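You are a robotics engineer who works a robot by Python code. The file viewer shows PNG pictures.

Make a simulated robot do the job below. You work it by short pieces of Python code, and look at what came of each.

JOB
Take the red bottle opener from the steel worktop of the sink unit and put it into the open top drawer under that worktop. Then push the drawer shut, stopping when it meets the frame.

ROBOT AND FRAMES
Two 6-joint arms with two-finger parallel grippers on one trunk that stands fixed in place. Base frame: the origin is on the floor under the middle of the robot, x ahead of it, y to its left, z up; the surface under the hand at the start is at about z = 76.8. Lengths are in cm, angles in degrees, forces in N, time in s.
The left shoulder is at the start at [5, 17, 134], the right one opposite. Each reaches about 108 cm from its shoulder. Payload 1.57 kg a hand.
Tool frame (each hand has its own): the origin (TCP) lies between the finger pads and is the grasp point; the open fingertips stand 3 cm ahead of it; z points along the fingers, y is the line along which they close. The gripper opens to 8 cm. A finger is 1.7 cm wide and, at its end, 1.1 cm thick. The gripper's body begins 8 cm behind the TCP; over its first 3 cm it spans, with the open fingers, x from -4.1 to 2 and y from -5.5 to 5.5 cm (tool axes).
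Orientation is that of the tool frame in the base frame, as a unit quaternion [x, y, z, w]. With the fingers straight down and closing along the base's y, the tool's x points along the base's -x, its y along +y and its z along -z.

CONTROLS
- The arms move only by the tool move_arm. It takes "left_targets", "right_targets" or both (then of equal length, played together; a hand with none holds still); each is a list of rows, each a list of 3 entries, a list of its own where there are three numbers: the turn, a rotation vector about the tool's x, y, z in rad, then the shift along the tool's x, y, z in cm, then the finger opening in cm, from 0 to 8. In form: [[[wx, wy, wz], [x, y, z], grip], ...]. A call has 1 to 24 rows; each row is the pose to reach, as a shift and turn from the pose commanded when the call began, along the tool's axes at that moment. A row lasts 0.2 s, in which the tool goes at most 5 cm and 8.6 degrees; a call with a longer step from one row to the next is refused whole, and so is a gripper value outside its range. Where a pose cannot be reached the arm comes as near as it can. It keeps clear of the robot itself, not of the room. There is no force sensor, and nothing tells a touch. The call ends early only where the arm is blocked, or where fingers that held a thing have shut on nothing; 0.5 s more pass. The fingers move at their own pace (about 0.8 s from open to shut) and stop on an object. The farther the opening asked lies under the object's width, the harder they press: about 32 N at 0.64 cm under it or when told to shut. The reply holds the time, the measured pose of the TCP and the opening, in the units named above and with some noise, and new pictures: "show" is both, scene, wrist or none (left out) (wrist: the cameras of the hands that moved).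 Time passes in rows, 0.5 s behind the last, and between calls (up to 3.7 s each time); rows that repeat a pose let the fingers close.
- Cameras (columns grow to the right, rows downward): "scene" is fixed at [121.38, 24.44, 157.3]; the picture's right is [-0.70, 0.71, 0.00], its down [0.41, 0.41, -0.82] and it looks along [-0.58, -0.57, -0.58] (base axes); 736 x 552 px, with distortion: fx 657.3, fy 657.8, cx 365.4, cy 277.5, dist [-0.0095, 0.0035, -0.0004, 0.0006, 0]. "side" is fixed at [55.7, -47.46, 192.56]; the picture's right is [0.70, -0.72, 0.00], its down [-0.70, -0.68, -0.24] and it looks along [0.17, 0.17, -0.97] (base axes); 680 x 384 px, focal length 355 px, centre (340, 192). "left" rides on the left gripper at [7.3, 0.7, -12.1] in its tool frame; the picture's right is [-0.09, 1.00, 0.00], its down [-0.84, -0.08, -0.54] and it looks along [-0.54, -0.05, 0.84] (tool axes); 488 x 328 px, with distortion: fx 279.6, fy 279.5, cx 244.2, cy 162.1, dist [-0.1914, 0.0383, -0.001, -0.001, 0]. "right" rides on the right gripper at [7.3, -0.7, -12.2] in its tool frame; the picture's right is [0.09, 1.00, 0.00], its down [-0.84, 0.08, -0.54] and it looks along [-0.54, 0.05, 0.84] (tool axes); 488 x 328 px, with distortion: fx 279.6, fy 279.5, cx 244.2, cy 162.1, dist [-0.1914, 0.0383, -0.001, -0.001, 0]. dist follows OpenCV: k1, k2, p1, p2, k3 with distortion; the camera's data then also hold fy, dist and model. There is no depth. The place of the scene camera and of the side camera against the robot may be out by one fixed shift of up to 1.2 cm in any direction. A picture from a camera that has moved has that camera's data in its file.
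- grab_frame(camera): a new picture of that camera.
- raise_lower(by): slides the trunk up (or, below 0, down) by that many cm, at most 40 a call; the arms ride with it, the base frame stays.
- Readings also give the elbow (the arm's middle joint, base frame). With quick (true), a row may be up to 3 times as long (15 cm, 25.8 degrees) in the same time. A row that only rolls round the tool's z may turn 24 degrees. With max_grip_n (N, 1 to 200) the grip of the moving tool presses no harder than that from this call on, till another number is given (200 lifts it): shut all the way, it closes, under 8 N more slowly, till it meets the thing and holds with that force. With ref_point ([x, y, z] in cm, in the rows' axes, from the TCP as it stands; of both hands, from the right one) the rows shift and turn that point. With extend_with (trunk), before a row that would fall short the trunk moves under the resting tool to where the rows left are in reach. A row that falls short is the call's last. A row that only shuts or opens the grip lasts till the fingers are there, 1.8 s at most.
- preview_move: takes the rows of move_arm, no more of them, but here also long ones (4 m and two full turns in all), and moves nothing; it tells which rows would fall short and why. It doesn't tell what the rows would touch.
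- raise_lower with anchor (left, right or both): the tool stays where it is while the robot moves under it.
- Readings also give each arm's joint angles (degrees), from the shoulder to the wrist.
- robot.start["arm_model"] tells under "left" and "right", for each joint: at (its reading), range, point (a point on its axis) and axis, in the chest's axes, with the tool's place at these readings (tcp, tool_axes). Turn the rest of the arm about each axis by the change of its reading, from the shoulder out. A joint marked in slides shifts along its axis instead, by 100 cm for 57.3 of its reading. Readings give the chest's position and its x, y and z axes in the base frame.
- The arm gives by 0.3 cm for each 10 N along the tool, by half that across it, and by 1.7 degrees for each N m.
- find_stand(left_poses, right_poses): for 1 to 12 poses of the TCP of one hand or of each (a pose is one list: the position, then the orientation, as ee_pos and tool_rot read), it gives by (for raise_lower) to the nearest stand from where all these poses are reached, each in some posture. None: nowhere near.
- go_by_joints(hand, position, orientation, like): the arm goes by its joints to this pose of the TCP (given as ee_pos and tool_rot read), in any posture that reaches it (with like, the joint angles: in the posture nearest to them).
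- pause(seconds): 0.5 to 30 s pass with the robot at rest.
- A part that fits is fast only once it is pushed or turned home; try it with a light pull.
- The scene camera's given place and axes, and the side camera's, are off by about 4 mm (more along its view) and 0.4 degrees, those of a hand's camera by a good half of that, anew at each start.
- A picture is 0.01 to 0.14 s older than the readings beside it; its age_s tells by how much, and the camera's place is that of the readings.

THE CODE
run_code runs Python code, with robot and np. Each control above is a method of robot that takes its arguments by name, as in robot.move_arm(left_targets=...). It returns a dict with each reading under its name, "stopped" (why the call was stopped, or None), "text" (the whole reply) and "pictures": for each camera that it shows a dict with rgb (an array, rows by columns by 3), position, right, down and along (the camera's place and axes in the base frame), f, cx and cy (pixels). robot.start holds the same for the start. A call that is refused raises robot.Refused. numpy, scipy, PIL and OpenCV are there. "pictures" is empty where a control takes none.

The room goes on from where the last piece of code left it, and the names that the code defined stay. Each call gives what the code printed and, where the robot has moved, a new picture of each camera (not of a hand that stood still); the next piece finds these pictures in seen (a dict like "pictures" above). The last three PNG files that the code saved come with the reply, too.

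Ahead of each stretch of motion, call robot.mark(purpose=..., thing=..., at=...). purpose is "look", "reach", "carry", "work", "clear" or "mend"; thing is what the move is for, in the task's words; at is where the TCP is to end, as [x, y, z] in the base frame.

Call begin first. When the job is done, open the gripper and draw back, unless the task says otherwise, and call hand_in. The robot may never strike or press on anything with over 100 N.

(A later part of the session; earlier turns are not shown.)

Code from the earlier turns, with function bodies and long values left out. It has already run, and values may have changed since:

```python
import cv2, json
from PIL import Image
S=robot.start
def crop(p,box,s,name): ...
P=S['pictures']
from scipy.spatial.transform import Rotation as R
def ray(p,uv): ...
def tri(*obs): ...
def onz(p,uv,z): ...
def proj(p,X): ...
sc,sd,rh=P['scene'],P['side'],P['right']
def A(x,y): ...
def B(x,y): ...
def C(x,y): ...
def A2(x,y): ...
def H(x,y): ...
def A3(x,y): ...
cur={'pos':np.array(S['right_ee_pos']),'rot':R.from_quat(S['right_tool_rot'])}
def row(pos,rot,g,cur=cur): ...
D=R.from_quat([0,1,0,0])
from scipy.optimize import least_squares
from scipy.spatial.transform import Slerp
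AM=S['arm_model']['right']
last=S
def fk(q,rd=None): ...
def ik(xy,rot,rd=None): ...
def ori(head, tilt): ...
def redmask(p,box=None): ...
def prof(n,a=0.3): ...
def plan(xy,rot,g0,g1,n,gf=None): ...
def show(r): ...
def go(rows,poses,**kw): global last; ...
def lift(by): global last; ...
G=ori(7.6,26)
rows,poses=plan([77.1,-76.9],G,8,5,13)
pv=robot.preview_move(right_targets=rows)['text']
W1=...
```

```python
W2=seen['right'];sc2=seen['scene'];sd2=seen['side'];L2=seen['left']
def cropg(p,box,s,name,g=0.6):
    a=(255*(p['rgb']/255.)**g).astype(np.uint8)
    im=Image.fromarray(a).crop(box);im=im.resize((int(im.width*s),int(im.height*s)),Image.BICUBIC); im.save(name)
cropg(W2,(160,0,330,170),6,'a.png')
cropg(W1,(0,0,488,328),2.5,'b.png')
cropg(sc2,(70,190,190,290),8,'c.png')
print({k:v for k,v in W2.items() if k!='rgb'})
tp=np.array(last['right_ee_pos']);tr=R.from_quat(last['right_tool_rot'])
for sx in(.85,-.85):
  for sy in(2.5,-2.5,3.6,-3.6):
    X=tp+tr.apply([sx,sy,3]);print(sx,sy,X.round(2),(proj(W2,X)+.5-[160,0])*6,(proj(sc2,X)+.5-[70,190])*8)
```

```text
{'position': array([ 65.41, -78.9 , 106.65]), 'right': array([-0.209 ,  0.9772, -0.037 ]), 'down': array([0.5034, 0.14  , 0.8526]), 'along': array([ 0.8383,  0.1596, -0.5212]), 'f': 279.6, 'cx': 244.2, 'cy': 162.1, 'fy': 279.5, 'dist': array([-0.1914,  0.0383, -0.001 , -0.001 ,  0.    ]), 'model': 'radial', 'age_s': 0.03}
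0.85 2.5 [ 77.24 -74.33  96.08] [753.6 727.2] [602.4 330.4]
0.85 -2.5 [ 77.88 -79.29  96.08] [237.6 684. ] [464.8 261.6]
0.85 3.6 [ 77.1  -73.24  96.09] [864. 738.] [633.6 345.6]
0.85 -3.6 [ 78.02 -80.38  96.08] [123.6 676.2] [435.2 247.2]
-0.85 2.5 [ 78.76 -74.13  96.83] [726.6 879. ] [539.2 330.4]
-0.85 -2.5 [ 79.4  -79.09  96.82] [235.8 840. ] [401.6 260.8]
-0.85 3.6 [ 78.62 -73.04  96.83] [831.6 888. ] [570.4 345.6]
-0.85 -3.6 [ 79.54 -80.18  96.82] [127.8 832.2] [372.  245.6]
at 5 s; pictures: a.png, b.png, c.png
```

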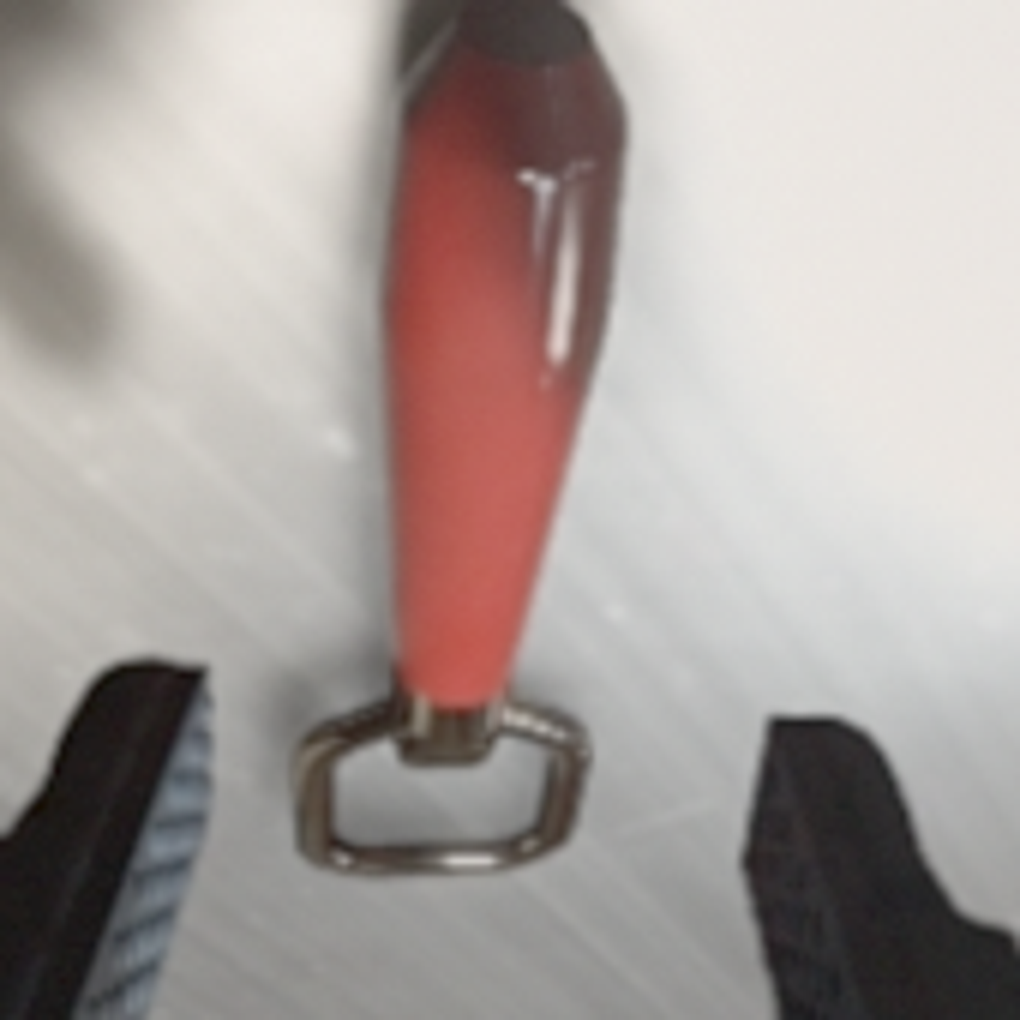

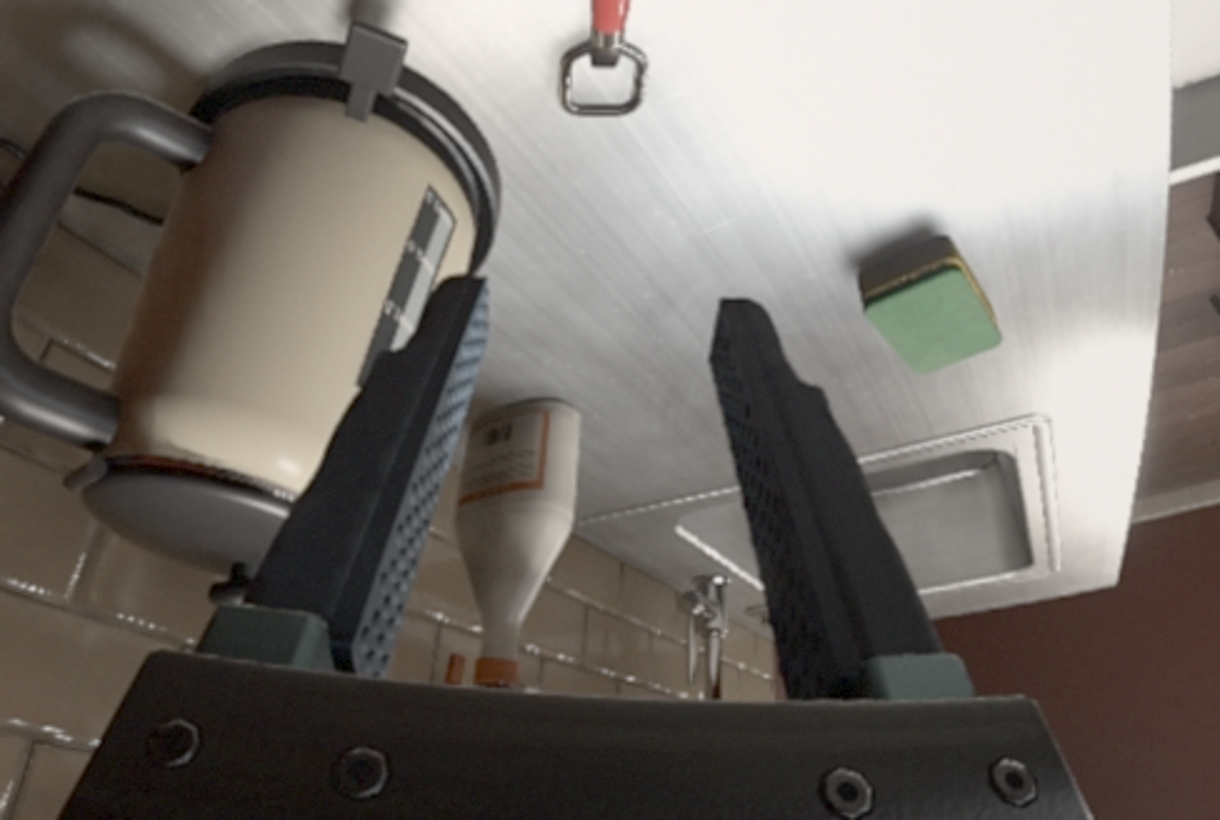

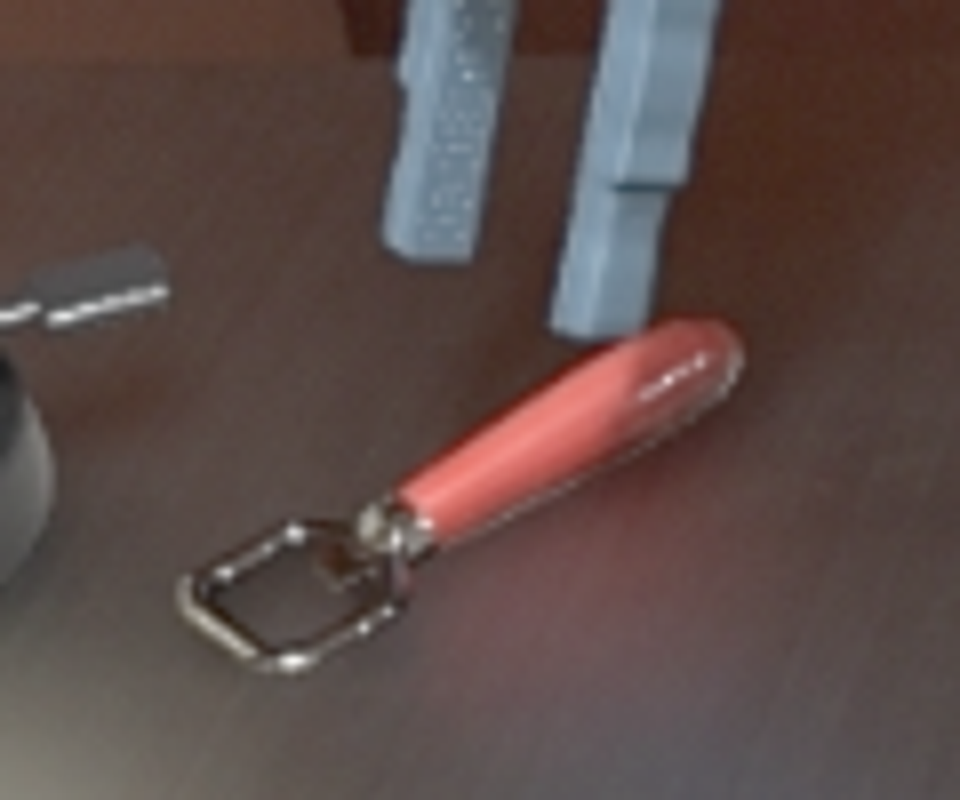

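```python
def Wc(x,y): return (160+x/6-.5,y/6-.5)
def Ac(x,y): u,v=A(x,y);return (u-1.2,v+0.3)
obs={'ring bar':[(W2,Wc(437,861)),(W1,H(600,110)),(sc,Ac(222,465)),(sd,B(520,200))],
'tooth':[(W2,Wc(445,760)),(W1,H(604,65)),(sc,Ac(325,412)),(sd,B(476,283))],
'neck':[(W2,Wc(452,668)),(W1,H(608,27)),(sc,Ac(420,355)),(sd,B(443,335))]}
for k,o in obs.items():
    print(k,'all',tri(*o),'W2+sc',tri(o[0],o[2]),'W1+W2',tri(*o[:2]),'W+sc',tri(*o[:3]))
print('end',tri((W2,Wc(522,28)),(sc,Ac(722,178))))
for z in(92.2,92.6):
    print(z,[ (onz(W2,Wc(*a),z),onz(W2,Wc(*b),z)) for a,b in[((405,115),(628,125)),((386,310),(605,335)),((398,660),(510,670))]])
print('sink corner',tri((W1,H(1043,417)),(sc,(127,477)),(sd,(416.5,123))))
print('sink corner',tri((W1,H(1043,417)),(sc,(127,477))))
```

```text
ring bar all (array([ 86.79, -76.01,  91.49]), [0.05, 0.5, 0.33, 0.61]) W2+sc (array([ 86.64, -76.15,  91.67]), [0.12, 0.12]) W1+W2 (array([ 85.75, -76.26,  92.19]), [0.07, 0.07]) W+sc (array([ 86.49, -76.23,  91.58]), [0.16, 0.25, 0.23])
tooth all (array([ 84.15, -76.38,  91.56]), [0.01, 0.47, 0.25, 0.53]) W2+sc (array([ 84.05, -76.46,  91.71]), [0.08, 0.08]) W1+W2 (array([ 83.16, -76.59,  92.35]), [0.07, 0.07]) W+sc (array([ 83.89, -76.55,  91.63]), [0.16, 0.25, 0.19])
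neck all (array([ 81.98, -76.57,  91.89]), [0.17, 0.5, 0.39, 0.86]) W2+sc (array([ 81.62, -76.71,  92.04]), [0.02, 0.02]) W1+W2 (array([ 81.17, -76.83,  92.47]), [0.05, 0.05]) W+sc (array([ 81.55, -76.78,  92.  ]), [0.11, 0.12, 0.04])
end (array([ 72.91, -77.83,  92.39]), [0.17, 0.17])
92.2 [(array([ 73.95, -78.59,  92.2 ]), array([ 73.57, -76.56,  92.2 ])), (array([ 76.2 , -78.42,  92.2 ]), array([ 75.98, -76.16,  92.2 ])), (array([ 81.48, -77.45,  92.2 ]), array([ 81.32, -76.02,  92.2 ]))]
92.6 [(array([ 73.71, -78.6 ,  92.6 ]), array([ 73.35, -76.62,  92.6 ])), (array([ 75.9 , -78.43,  92.6 ]), array([ 75.69, -76.24,  92.6 ])), (array([ 81.04, -77.49,  92.6 ]), array([ 80.88, -76.1 ,  92.6 ]))]
sink corner (array([105.72, -31.85,  91.4 ]), [0.4, 0.37, 0.43])
sink corner (array([105.44, -32.26,  91.23]), [0.19, 0.19])
at 5 s; pictures: none, as the robot has not moved
```

```python
robot.mark(purpose='reach',thing='red bottle opener',at=[77.1,-76.9,94.4])
r=lift(-4.7)
if not r['stopped']:
    r=robot.move_arm(right_targets=[[[0,0,0],[0,0,0],0]]);last=r;show(r)
```

```text
{'stopped': None, 'time': 6.6, 'right_ee_pos': [76.9, -76.76, 94.27], 'right_tool_rot': [-0.062, 0.973, 0.015, 0.224], 'right_gripper_width': 5.03, 'right_joint angles': [44.4, 0.0, 13.5, 13.5, 21.0, -74.3, -54.7], 'chest position': [0.22, -0.15, 114.15]}
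aim [ 77.1  -76.9   94.38]
{'stopped': None, 'time': 7.9, 'right_ee_pos': [76.99, -76.78, 94.45], 'right_tool_rot': [-0.064, 0.972, 0.014, 0.224], 'right_gripper_width': 1.99, 'right_joint angles': [44.4, 0.0, 13.5, 13.5, 20.9, -74.1, -54.8], 'chest position': [0.19, -0.09, 114.2]}
at 8 s; pictures: scene, right, left, side
```

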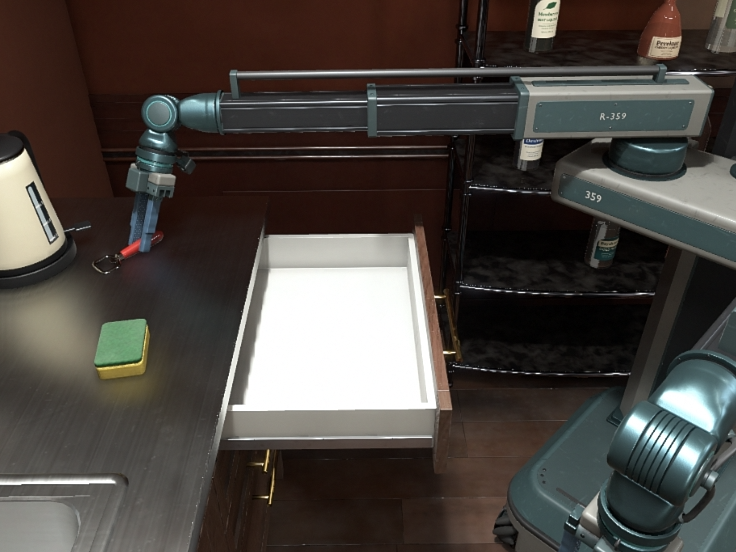

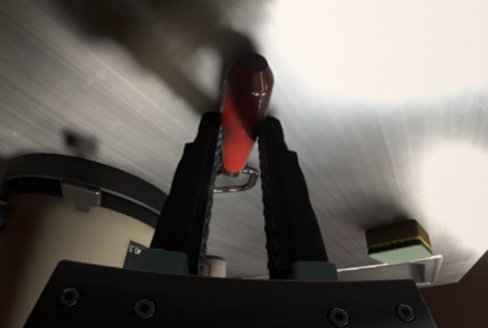

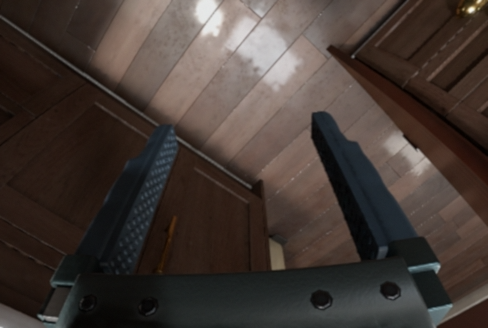

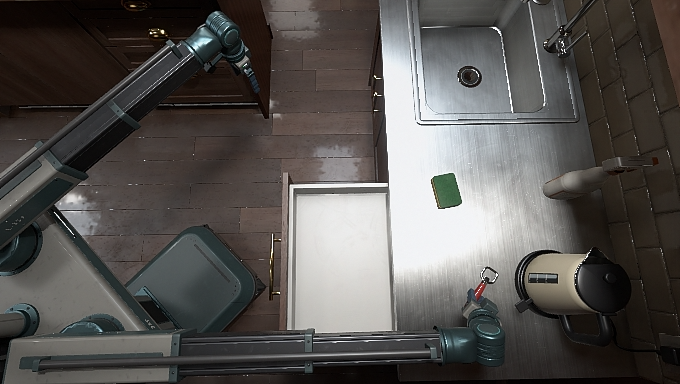

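```python
W3=seen['right']
def un(p): return np.round([((p[0]-5)+(p[1]+17))*.70711,((p[0]-5)-(p[1]+17))*.70711]+list(p[2:]),2)
def xy(u,n): return np.array([5+(u+n)*.70711,-17+(u-n)*.70711])
T=xy(18,58.5)
robot.mark(purpose='carry',thing='red bottle opener',at=[float(T[0]),float(T[1]),80.3])
r=lift(5)
if not r['stopped'] and r['right_gripper_width']>1.7:
    rows,poses=plan(T,G,0,0,13)
    pv=robot.preview_move(right_targets=rows)['text'];print(pv,poses[-1][0],poses[-1][2])
    if pv.startswith('every row'): r=go(rows,poses)
```

```text
{'stopped': None, 'time': 9.0, 'right_ee_pos': [77.06, -76.94, 99.17], 'right_tool_rot': [-0.064, 0.972, 0.014, 0.224], 'right_gripper_width': 1.99, 'right_joint angles': [44.4, 0.0, 13.5, 13.5, 20.9, -74.1, -54.8], 'chest position': [0.27, -0.07, 119.24]}
aim [ 77.1  -76.9   99.38]
every row is in reach [ 59.093915   -45.637955    99.39771462] [ 33.96   0.     3.89   3.89  17.93 -70.82 -44.62]
{'stopped': None, 'time': 12.2, 'right_ee_pos': [59.02, -45.51, 99.47], 'right_tool_rot': [-0.064, 0.972, 0.013, 0.224], 'right_gripper_width': 1.99, 'right_joint angles': [33.8, 0.0, 3.8, 3.8, 17.7, -70.6, -44.3], 'chest position': [0.07, -0.15, 119.16]}
aim [ 59.09 -45.64  99.4 ] [-0.065  0.972  0.015  0.224]
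at 12 s; pictures: scene, right, left, side
```

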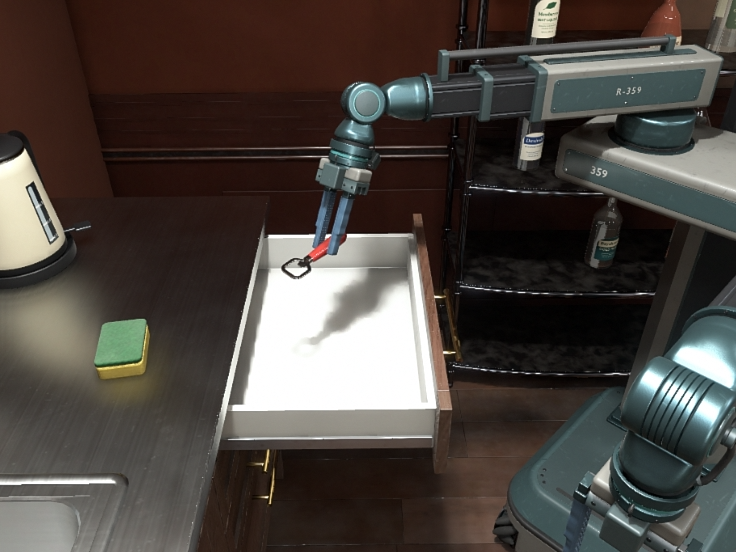

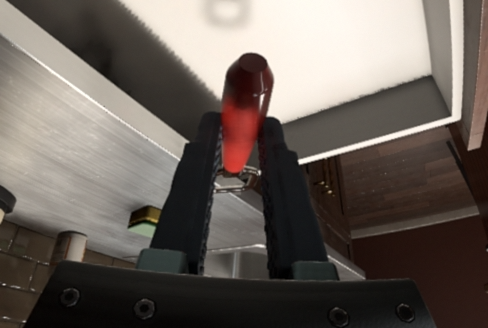

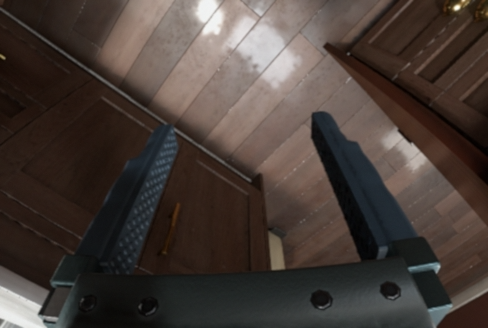

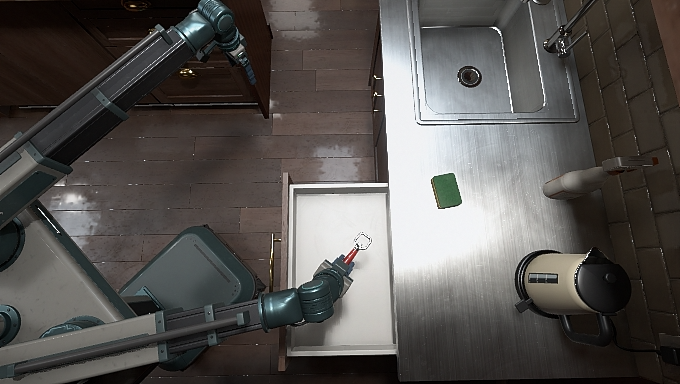

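```python
W4=seen['right'];sc4=seen['scene'];sd4=seen['side']
def below(p,uv,X):
    o,v=ray(p,uv);t=((X[:2]-o[:2])@v[:2])/(v[:2]@v[:2]);return (o+t*v).round(2)
for zt in(84.8,85.2):
    X=onz(sc,A2(833,188),zt);print(X,un(X),below(sc,A2(828,308),X))
    X=onz(rh,H(1078,465),zt);print(X,un(X),below(rh,H(1035,412),X))
    X=onz(W4,(452,116),zt);print(X,un(X),below(W4,(432,74),X))
print(tri((W4,(452,116)),(sc,A2(912,852))),tri((W4,(432,74)),(sd,C(285,178))))
print('cam',un(W4['position']),'ring',un(tri((sc4,(281,268)),(sd4,(371.5,240)))[0]))
cropg(W4,(240,0,488,250),4.5,'a.png',.5)
crop(sc4,(270,130,450,290),6,'b.png')
crop(sd4,(240,160,420,384),5,'c.png')
```

```text
[ 31.75 -51.23  84.8 ] [-5.29 43.12 84.8 ] [ 31.74 -51.22  77.21]
[ 65.31 -17.97  84.8 ] [41.96 43.33 84.8 ] [ 65.24 -17.92  77.28]
[ 65.12 -17.88  84.8 ] [41.89 43.13 84.8 ] [ 65.11 -17.87  76.98]
[ 32.25 -50.81  85.2 ] [-4.64 43.18 85.2 ] [ 32.24 -50.8   77.65]
[ 65.03 -18.37  85.2 ] [41.48 43.42 85.2 ] [ 64.97 -18.33  77.75]
[ 64.8  -18.42  85.2 ] [41.28 43.29 85.2 ] [ 64.79 -18.41  77.53]
(array([ 65.13, -17.8 ,  84.77]), [0.04, 0.04]) (array([ 65.53, -17.41,  76.44]), [0.13, 0.13])
cam [  8.3   51.76 107.02] ring [24.74 65.85 97.62]
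at 12 s; pictures: a.png, b.png, c.png
```

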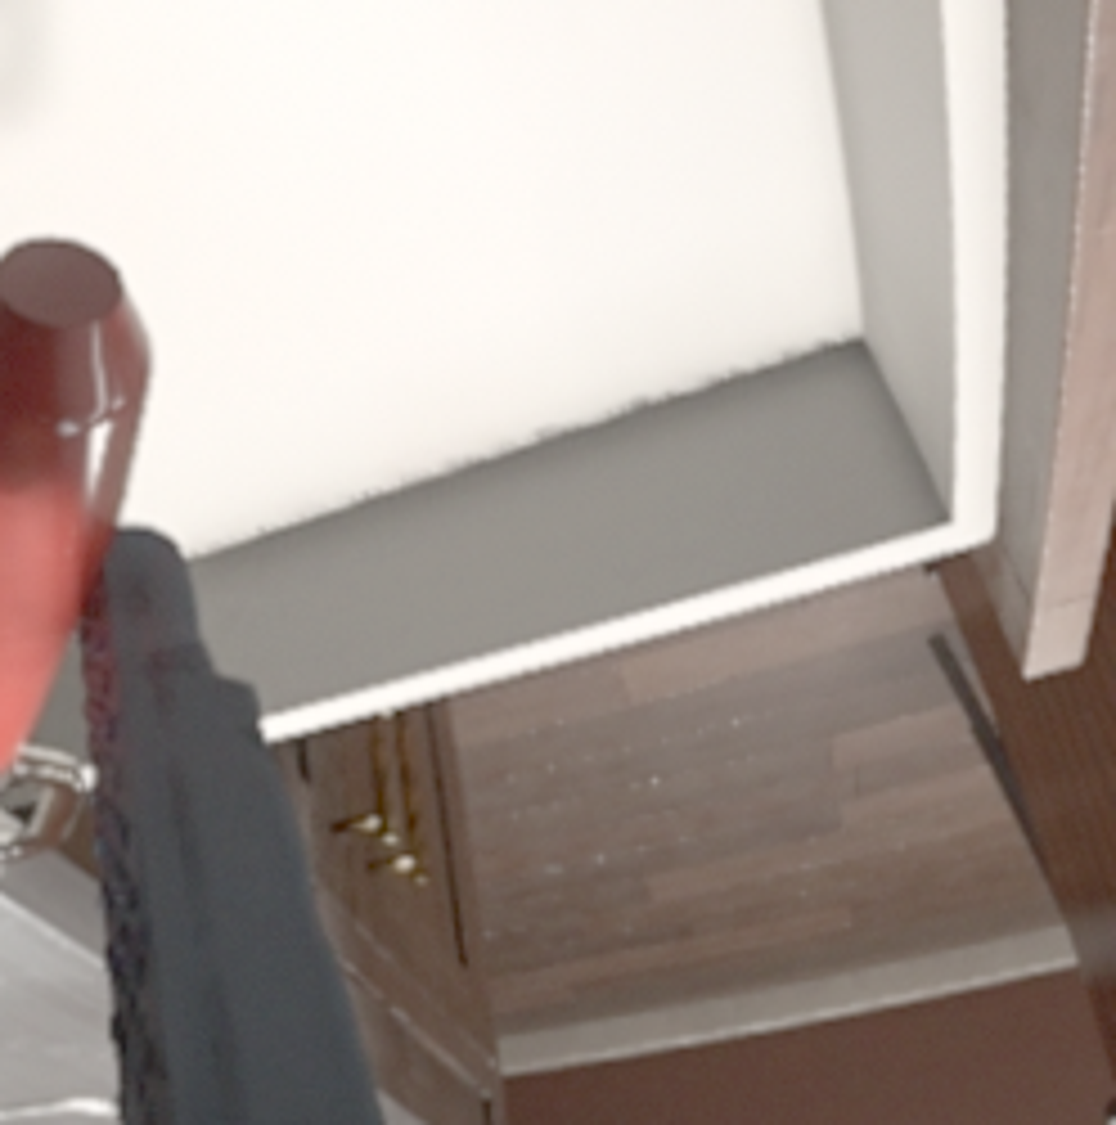

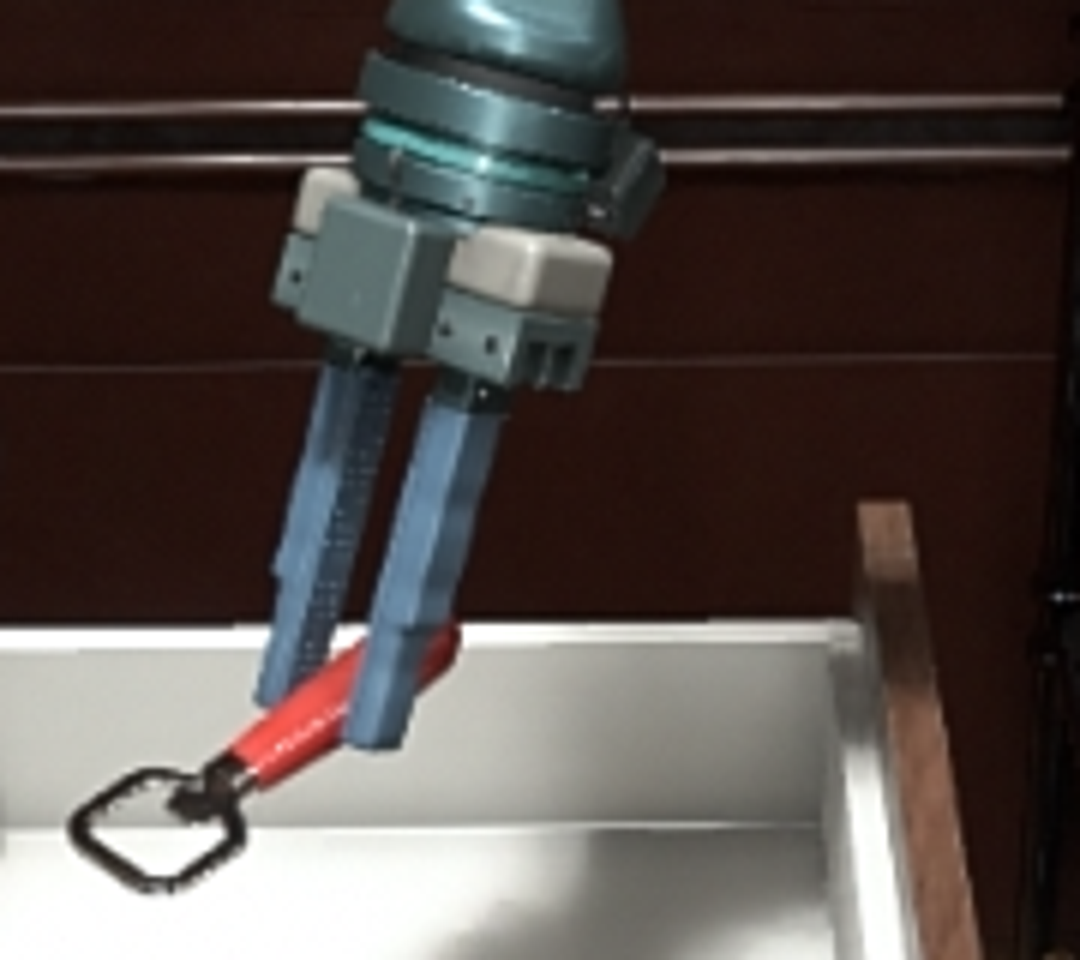

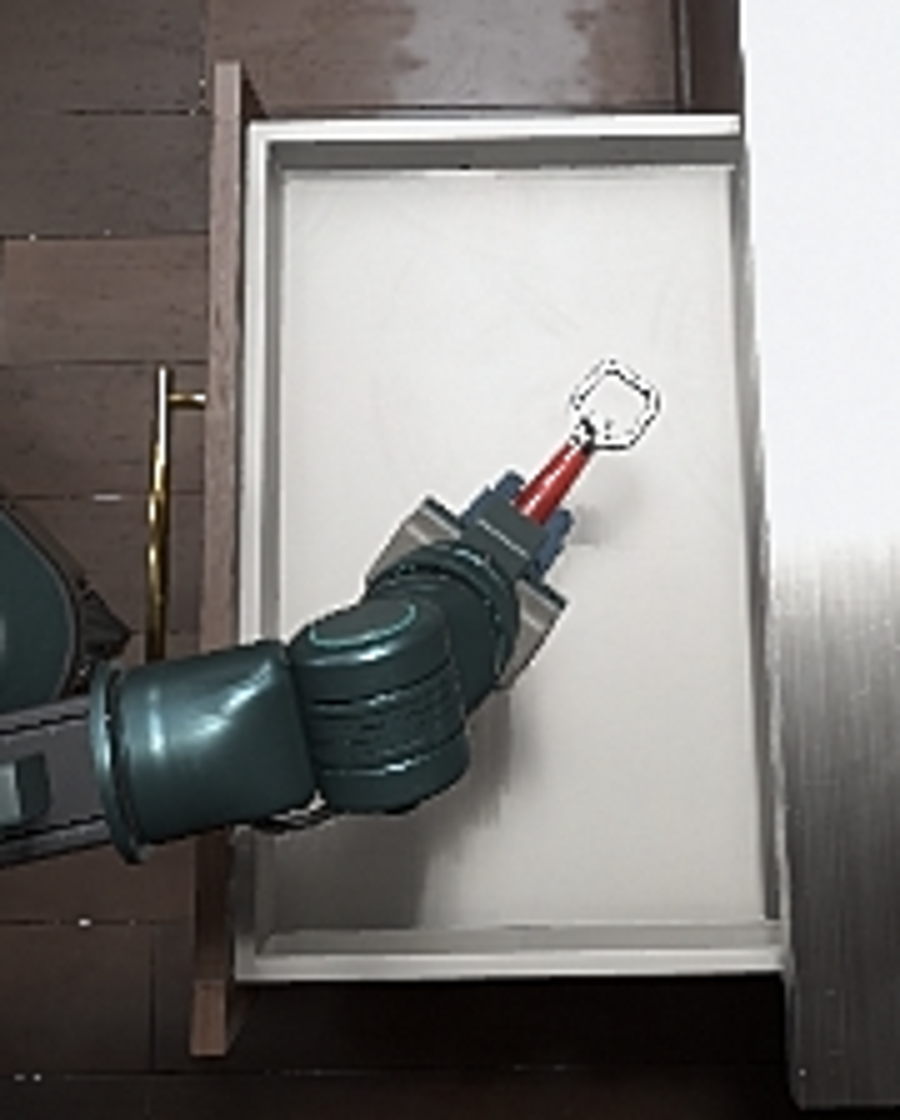

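```python
r=lift(-19.1)
```

```text
{'stopped': None, 'time': 14.9, 'right_ee_pos': [59.04, -45.61, 80.35], 'right_tool_rot': [-0.064, 0.973, 0.013, 0.224], 'right_gripper_width': 1.99, 'right_joint angles': [33.8, 0.0, 3.8, 3.8, 17.6, -70.7, -44.2], 'chest position': [0.06, -0.01, 100.14]}
aim [ 59.09 -45.64  80.3 ]
at 15 s; pictures: scene, right, left, side
```

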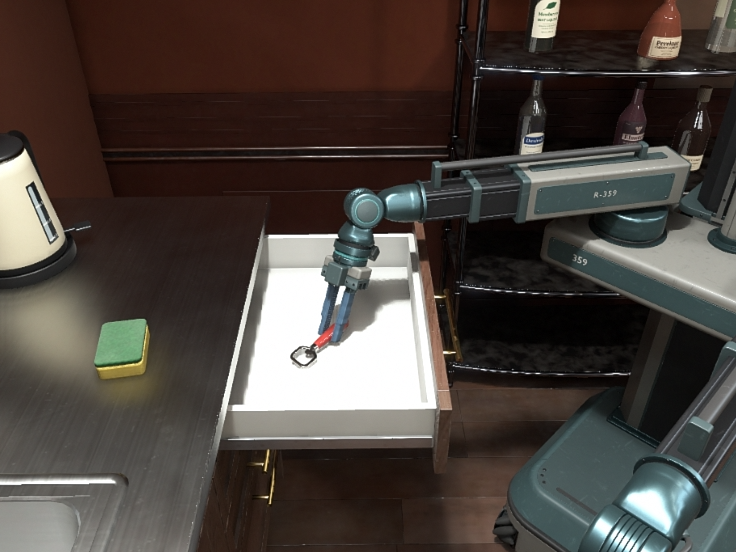

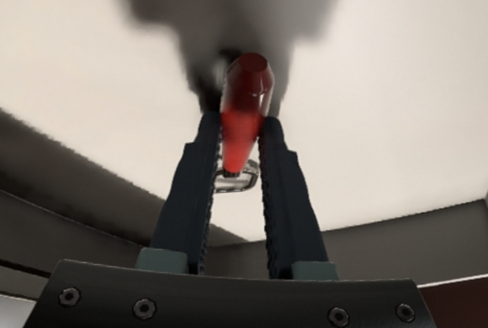

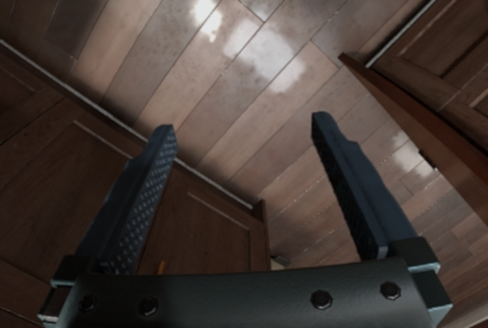

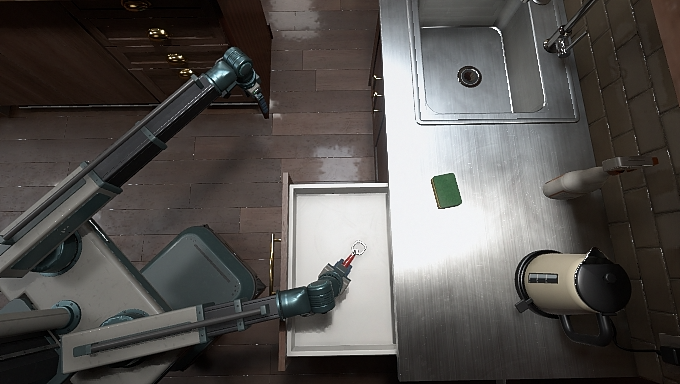

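```python
W5=seen['right'];L5=seen['left']
def onu(p,uv,u):
    o,v=ray(p,uv);U=np.array([.70711,.70711,0]);t=(u-(o-[5,-17,0])@U)/(v@U);return un(o+t*v)
def Bb(x,y): return (180+x/7-.5,420+y/7-.5)
print('top handle',onu(sc,A3(534,812),28.4),'lower handles',onu(sc,Bb(598,368),28.4),onu(sc,Bb(625,598),28.4))
print('2nd handle tri',un(tri((sc,Bb(598,368)),(P['left'],H(93,116)))[0]))
robot.mark(purpose='clear',thing='red bottle opener',at=[float(T[0]),float(T[1]),95.3])
r=robot.move_arm(right_targets=[[[0,0,0],[0,0,0],4.5]]);last=r;show(r)
if r['right_gripper_width']>4: r=lift(15)
```

```text
top handle [28.4  36.32 80.97] lower handles [28.4  72.01 51.56] [28.4  72.15 41.05]
2nd handle tri [27.97 71.3  46.59]
{'stopped': None, 'time': 15.9, 'right_ee_pos': [59.05, -45.57, 80.35], 'right_tool_rot': [-0.063, 0.973, 0.013, 0.223], 'right_gripper_width': 4.53, 'right_joint angles': [33.8, 0.0, 3.8, 3.8, 17.6, -70.7, -44.2], 'chest position': [0.06, -0.01, 100.13]}
{'stopped': None, 'time': 18.1, 'right_ee_pos': [59.19, -45.46, 95.17], 'right_tool_rot': [-0.064, 0.973, 0.014, 0.223], 'right_gripper_width': 4.53, 'right_joint angles': [33.8, 0.0, 3.8, 3.8, 17.7, -70.6, -44.2], 'chest position': [0.15, -0.09, 115.08]}
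aim [ 59.09 -45.64  95.3 ]
at 18 s; pictures: scene, right, left, side
```

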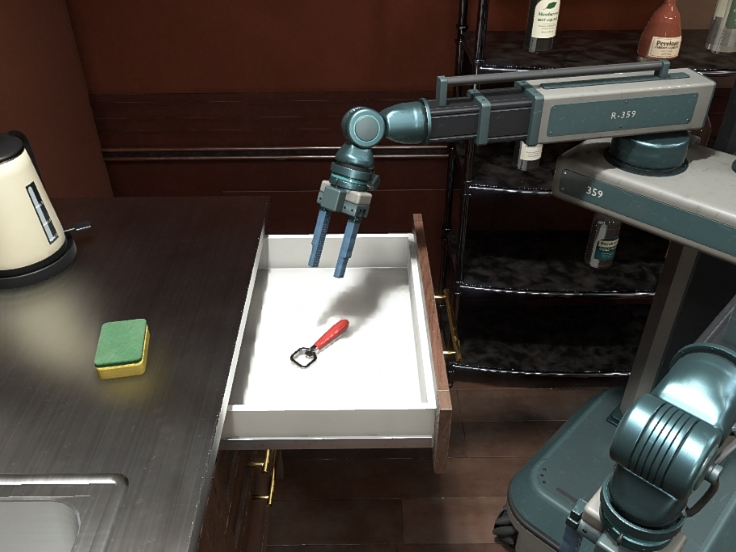

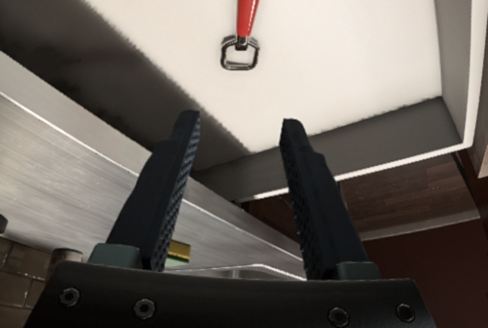

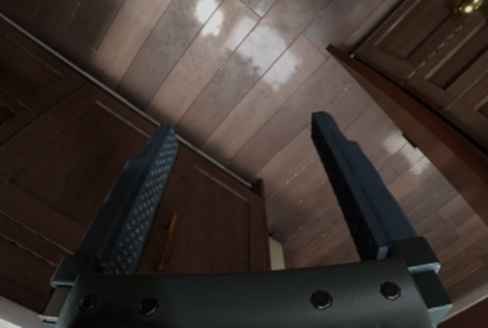

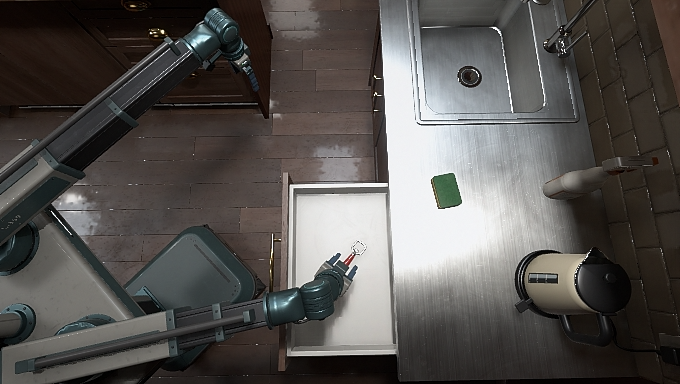

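```python
W6=seen['right'];L6=seen['left']
for a in(Bb(598,368),Bb(625,598)):
    x=tri((sc,a),(P['left'],H(93,116)));print(un(x[0]),x[1])
cropg(L5,(0,0,488,328),2.5,'a.png',.5)
cropg(sd,(350,0,410,190),6,'b.png',.5)
cropg(sc,(180,420,310,552),7,'c.png',.45)
for u,n,t in[(21,33.2,-5),(20,33.2,-6),(22,33.2,-3),(23.5,33.2,0)]:
    print(u,n,t,ik(xy(u,n),ori(-45,t)))
    rows,poses=plan(xy(u,n),ori(-45,t),4.5,0,12)
    print(robot.preview_move(right_targets=rows)['text'],min(p[2][2] for p in poses))
```

```text
[27.97 71.3  46.59] [3.02, 3.02]
[28.08 72.25 40.84] [0.15, 0.15]
21 33.2 -5 (array([ 14.09,   0.  ,   0.27,   0.27,   2.58, -94.29,  31.  ]), array([ 43.325362, -25.626742,  93.228213]))
every row is in reach 0.27
20 33.2 -6 (array([ 15.57,   0.  ,   0.22,   0.22,   2.97, -95.22,  29.56]), array([ 42.618252  , -26.333852  ,  93.26509179]))
every row is in reach 0.22
22 33.2 -3 (array([ 12.33,   0.  ,   0.24,   0.24,   1.63, -92.52,  32.7 ]), array([ 44.032472  , -24.919632  ,  93.17463069]))
every row is in reach 0.24
23.5 33.2 0 (array([ 9.680e+00,  0.000e+00,  2.000e-01,  2.000e-01,  1.000e-02,
       -9.000e+01,  3.532e+01]), array([ 45.093137  , -23.858967  ,  93.14448552]))
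every row is in reach 0.2
at 18 s; pictures: scene, side, a.png, b.png, c.png
```

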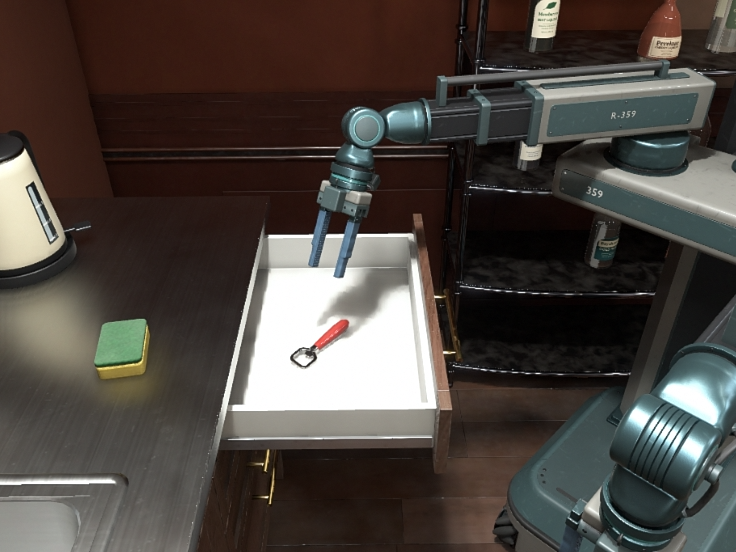

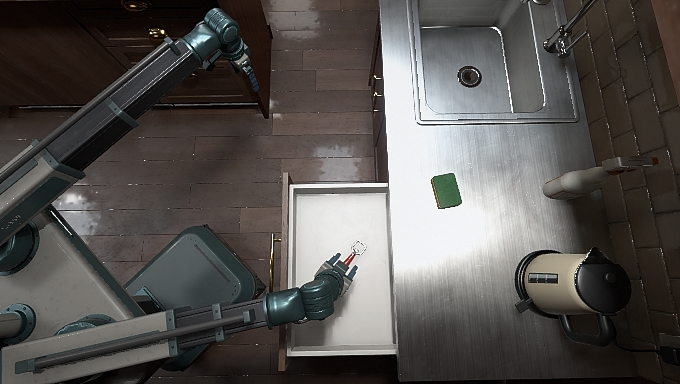

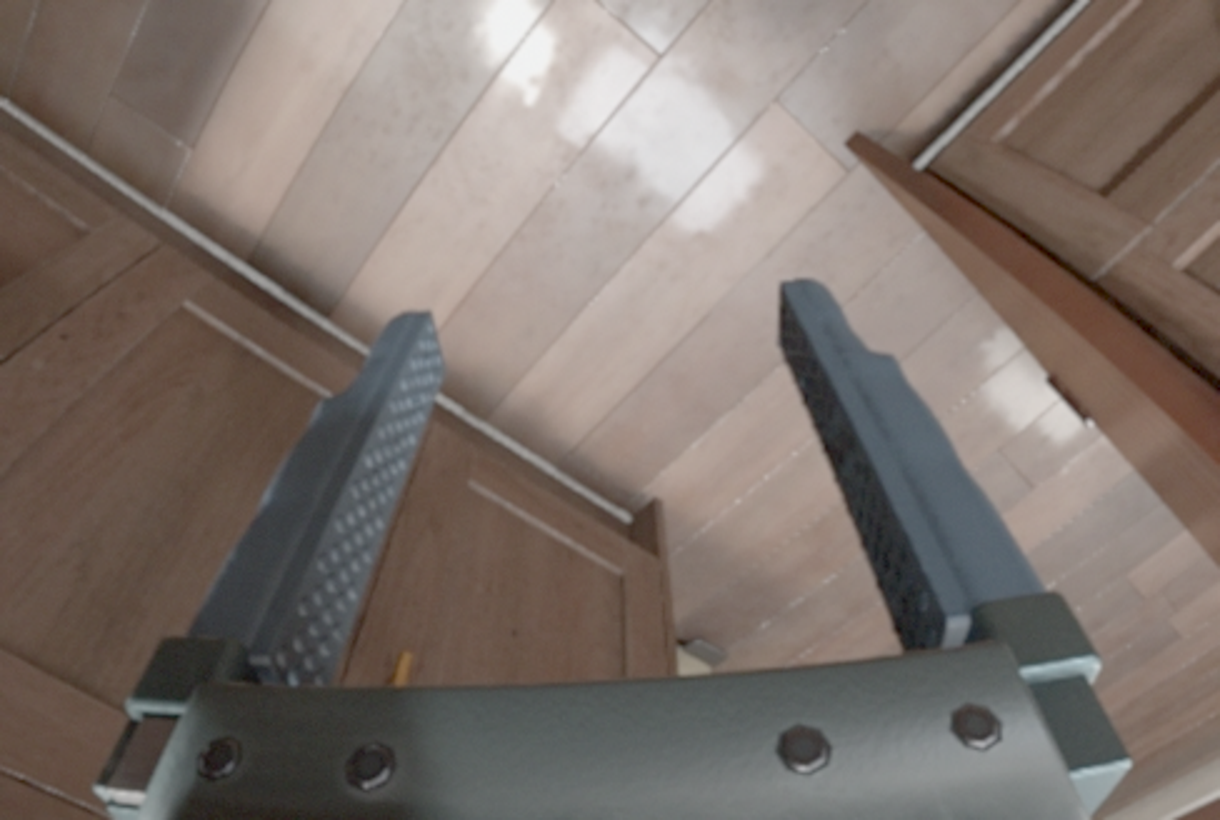

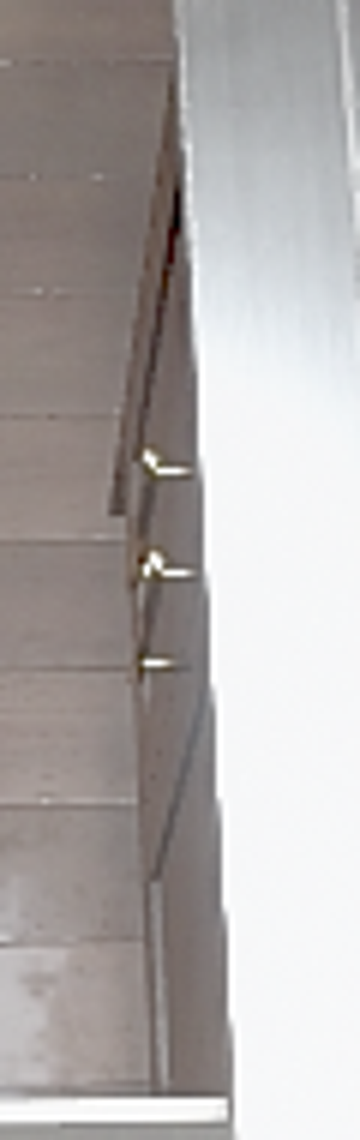

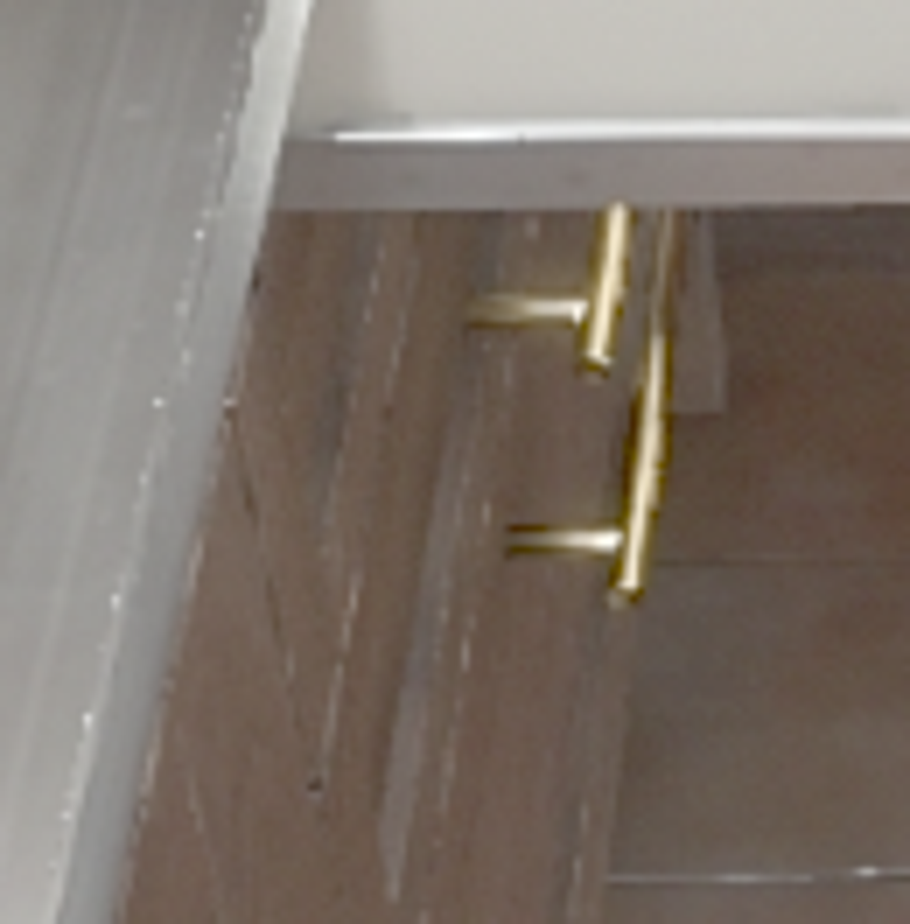

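```python
Pp=xy(21,33.1)
rows,poses=plan(Pp,ori(-45,-5),4.5,0,12)
pv=robot.preview_move(right_targets=rows)['text'];print(pv)
for p,r_,q in poses: print(un(p+r_.apply([0,0,3])),un(p+r_.apply([7.3,-.7,-12.2])))
if pv.startswith('every row'):
    robot.mark(purpose='reach',thing='open top drawer',at=[float(Pp[0]),float(Pp[1]),79.7])
    r=go(rows,poses)
    if not r['stopped'] and np.linalg.norm(np.array(r['right_ee_pos'])-cur['pos'])<0.6:
        W7=robot.grab_frame(camera='right')['pictures']['right']
        r=lift(-13.5)
print(un(last['right_ee_pos']))
```

```text
every row is in reach
[19.08 58.71 92.48] [  8.37  51.13 103.09]
[19.19 57.04 92.14] [  9.09  49.21 103.16]
[19.34 54.6  91.69] [ 10.17  46.5  103.31]
[19.52 51.83 91.23] [ 11.45  43.55 103.52]
[19.71 49.03 90.85] [ 12.76  40.7  103.78]
[19.91 46.21 90.54] [ 14.1   37.98 104.08]
[20.12 43.38 90.31] [ 15.45  35.39 104.42]
[20.34 40.53 90.15] [ 16.79  32.93 104.8 ]
[20.57 37.7  90.09] [ 18.11  30.6  105.2 ]
[20.79 35.18 90.1 ] [ 19.26  28.64 105.58]
[20.94 33.45 90.14] [ 20.03  27.34 105.85]
[21.   32.84 90.16] [ 20.3   26.89 105.94]
{'stopped': None, 'time': 21.0, 'right_ee_pos': [43.36, -25.3, 93.15], 'right_tool_rot': [0.381, 0.923, 0.015, -0.041], 'right_gripper_width': 0.01, 'right_joint angles': [13.8, 0.0, 0.2, 0.2, 2.5, -94.3, 31.2], 'chest position': [0.13, -0.06, 115.12]}
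aim [ 43.25 -25.56  93.15] [ 0.382  0.923  0.017 -0.04 ]
{'stopped': None, 'time': 23.0, 'right_ee_pos': [43.12, -25.42, 79.69], 'right_tool_rot': [0.38, 0.924, 0.016, -0.041], 'right_gripper_width': 0.01, 'right_joint angles': [13.8, 0.0, 0.2, 0.2, 2.5, -94.3, 31.1], 'chest position': [0.16, -0.05, 101.71]}
aim [ 43.25 -25.56  79.65]
[21.   32.91 79.69]
at 23 s; pictures: scene, right, left, side
```

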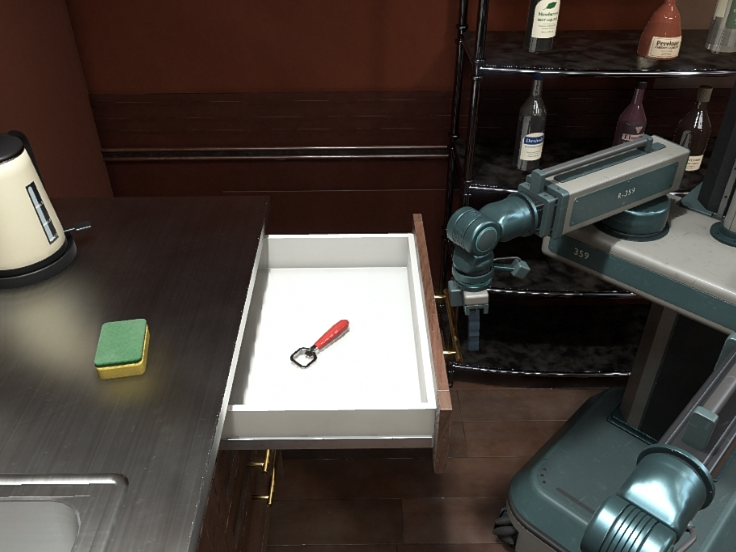

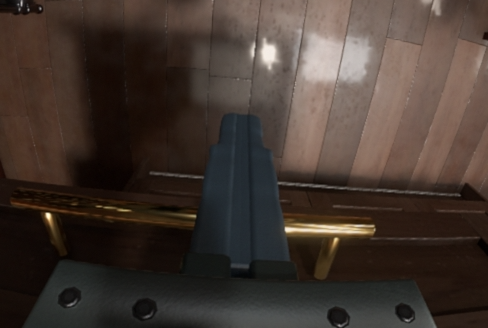

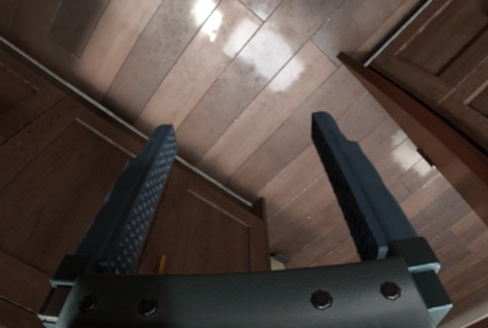

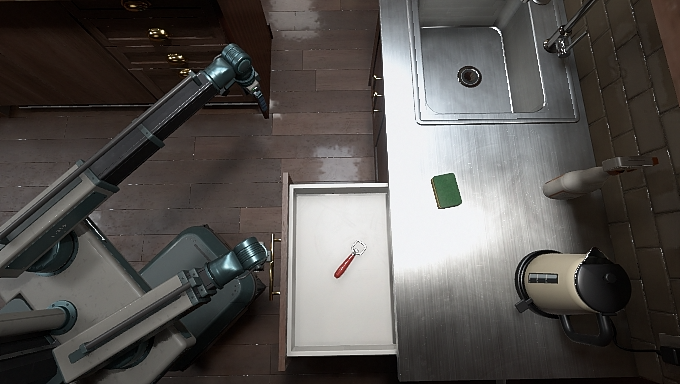

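```python
W8=seen['right'];sc8=seen['scene'];sd8=seen['side']
for a,b in(((375,231),A3(534,812)),((13,198),A3(415,185))):
    x=tri((W8,a),(sc,b));print(un(x[0]),x[1])
cropg(W7,(0,0,488,328),2.5,'a.png',.5)
cropg(W8,(0,0,488,328),2.5,'b.png',.5)
ZH=80.95
zoff=cur['pos'][2]-ik(cur['pos'],cur['rot'])[1][2]
def push_pose(nh,t,u=21):
    r=ori(-45,t);z=ik(xy(u,nh-1.5),r)[1][2]+zoff;tt=np.radians(t)
    n=nh-(1.45-(ZH-z)*np.sin(tt))/np.cos(tt)
    q,p=ik(xy(u,n),r);return np.r_[xy(u,n),p[2]+zoff],r,q
tt=np.radians(-5);nh0=33.1+(1.45-(ZH-cur['pos'][2])*np.sin(tt))/np.cos(tt)
poses=[push_pose(nh0+(70.7-nh0)*s,-5+31*(1-(1-min(s,1))**2)) for s in prof(24,.35)]
rows=[row(p,r_,0) for p,r_,q in poses]
for p,r_,q in poses: print(un(p),'tip',un(p+r_.apply([-.85,0,3])),'body',un(p+r_.apply([-4.1,0,-8])),q[2])
print(robot.preview_move(right_targets=rows)['text'])
```

```text
[28.7  36.38 81.25] [0.0, 0.0]
[ 7.83 36.37 80.82] [0.22, 0.22]
[21.   33.3  79.64] tip [21.   33.9  76.58] body [21.   38.03 87.28] 0.27
[21.   33.87 79.62] tip [21.   34.53 76.57] body [21.   38.49 87.33] 0.32
[21.   34.82 79.59] tip [21.   35.55 76.56] body [21.   39.22 87.42] 0.41
[21.   36.09 79.57] tip [21.   36.92 76.57] body [21.   40.22 87.55] 0.54
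[21.   37.64 79.58] tip [21.   38.6  76.62] body [21.   41.45 87.73] 0.7
[21.   39.42 79.64] tip [21.   40.5  76.72] body [21.   42.86 87.94] 0.9
[21.   41.34 79.75] tip [21.   42.56 76.88] body [21.  44.4 88.2] 1.13
[21.   43.34 79.89] tip [21.   44.69 77.08] body [21.   46.03 88.47] 1.39
[21.   45.35 80.07] tip [21.   46.82 77.31] body [21.   47.67 88.75] 1.67
[21.   47.34 80.26] tip [21.   48.91 77.57] body [21.   49.32 89.03] 1.97
[21.   49.3  80.47] tip [21.   50.96 77.83] body [21.   50.97 89.3 ] 2.28
[21.   51.25 80.68] tip [21.   52.99 78.1 ] body [21.   52.64 89.56] 2.61
[21.   53.18 80.89] tip [21.   55.   78.36] body [21.   54.31 89.8 ] 2.96
[21.   55.1  81.08] tip [21.   56.99 78.6 ] body [21.   56.01 90.03] 3.33
[21.   57.02 81.26] tip [21.   58.96 78.82] body [21.   57.74 90.22] 3.71
[21.   58.95 81.42] tip [21.   60.93 79.01] body [21.   59.5  90.39] 4.12
[21.   60.85 81.56] tip [21.   62.87 79.18] body [21.   61.27 90.54] 4.55
[21.   62.67 81.66] tip [21.   64.71 79.3 ] body [21.   62.99 90.64] 4.97
[21.   64.35 81.73] tip [21.   66.41 79.39] body [21.   64.6  90.72] 5.38
[21.   65.82 81.77] tip [21.   67.89 79.44] body [21.   66.03 90.76] 5.75
[21.   67.03 81.8 ] tip [21.   69.1  79.47] body [21.   67.21 90.78] 6.06
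[21.   67.93 81.81] tip [21.   70.   79.48] body [21.   68.11 90.79] 6.3
[21.   68.48 81.81] tip [21.   70.56 79.48] body [21.   68.66 90.8 ] 6.45
[21.   68.67 81.81] tip [21.   70.75 79.48] body [21.   68.85 90.8 ] 6.5
every row is in reach
at 23 s; pictures: scene, side, a.png, b.png
```

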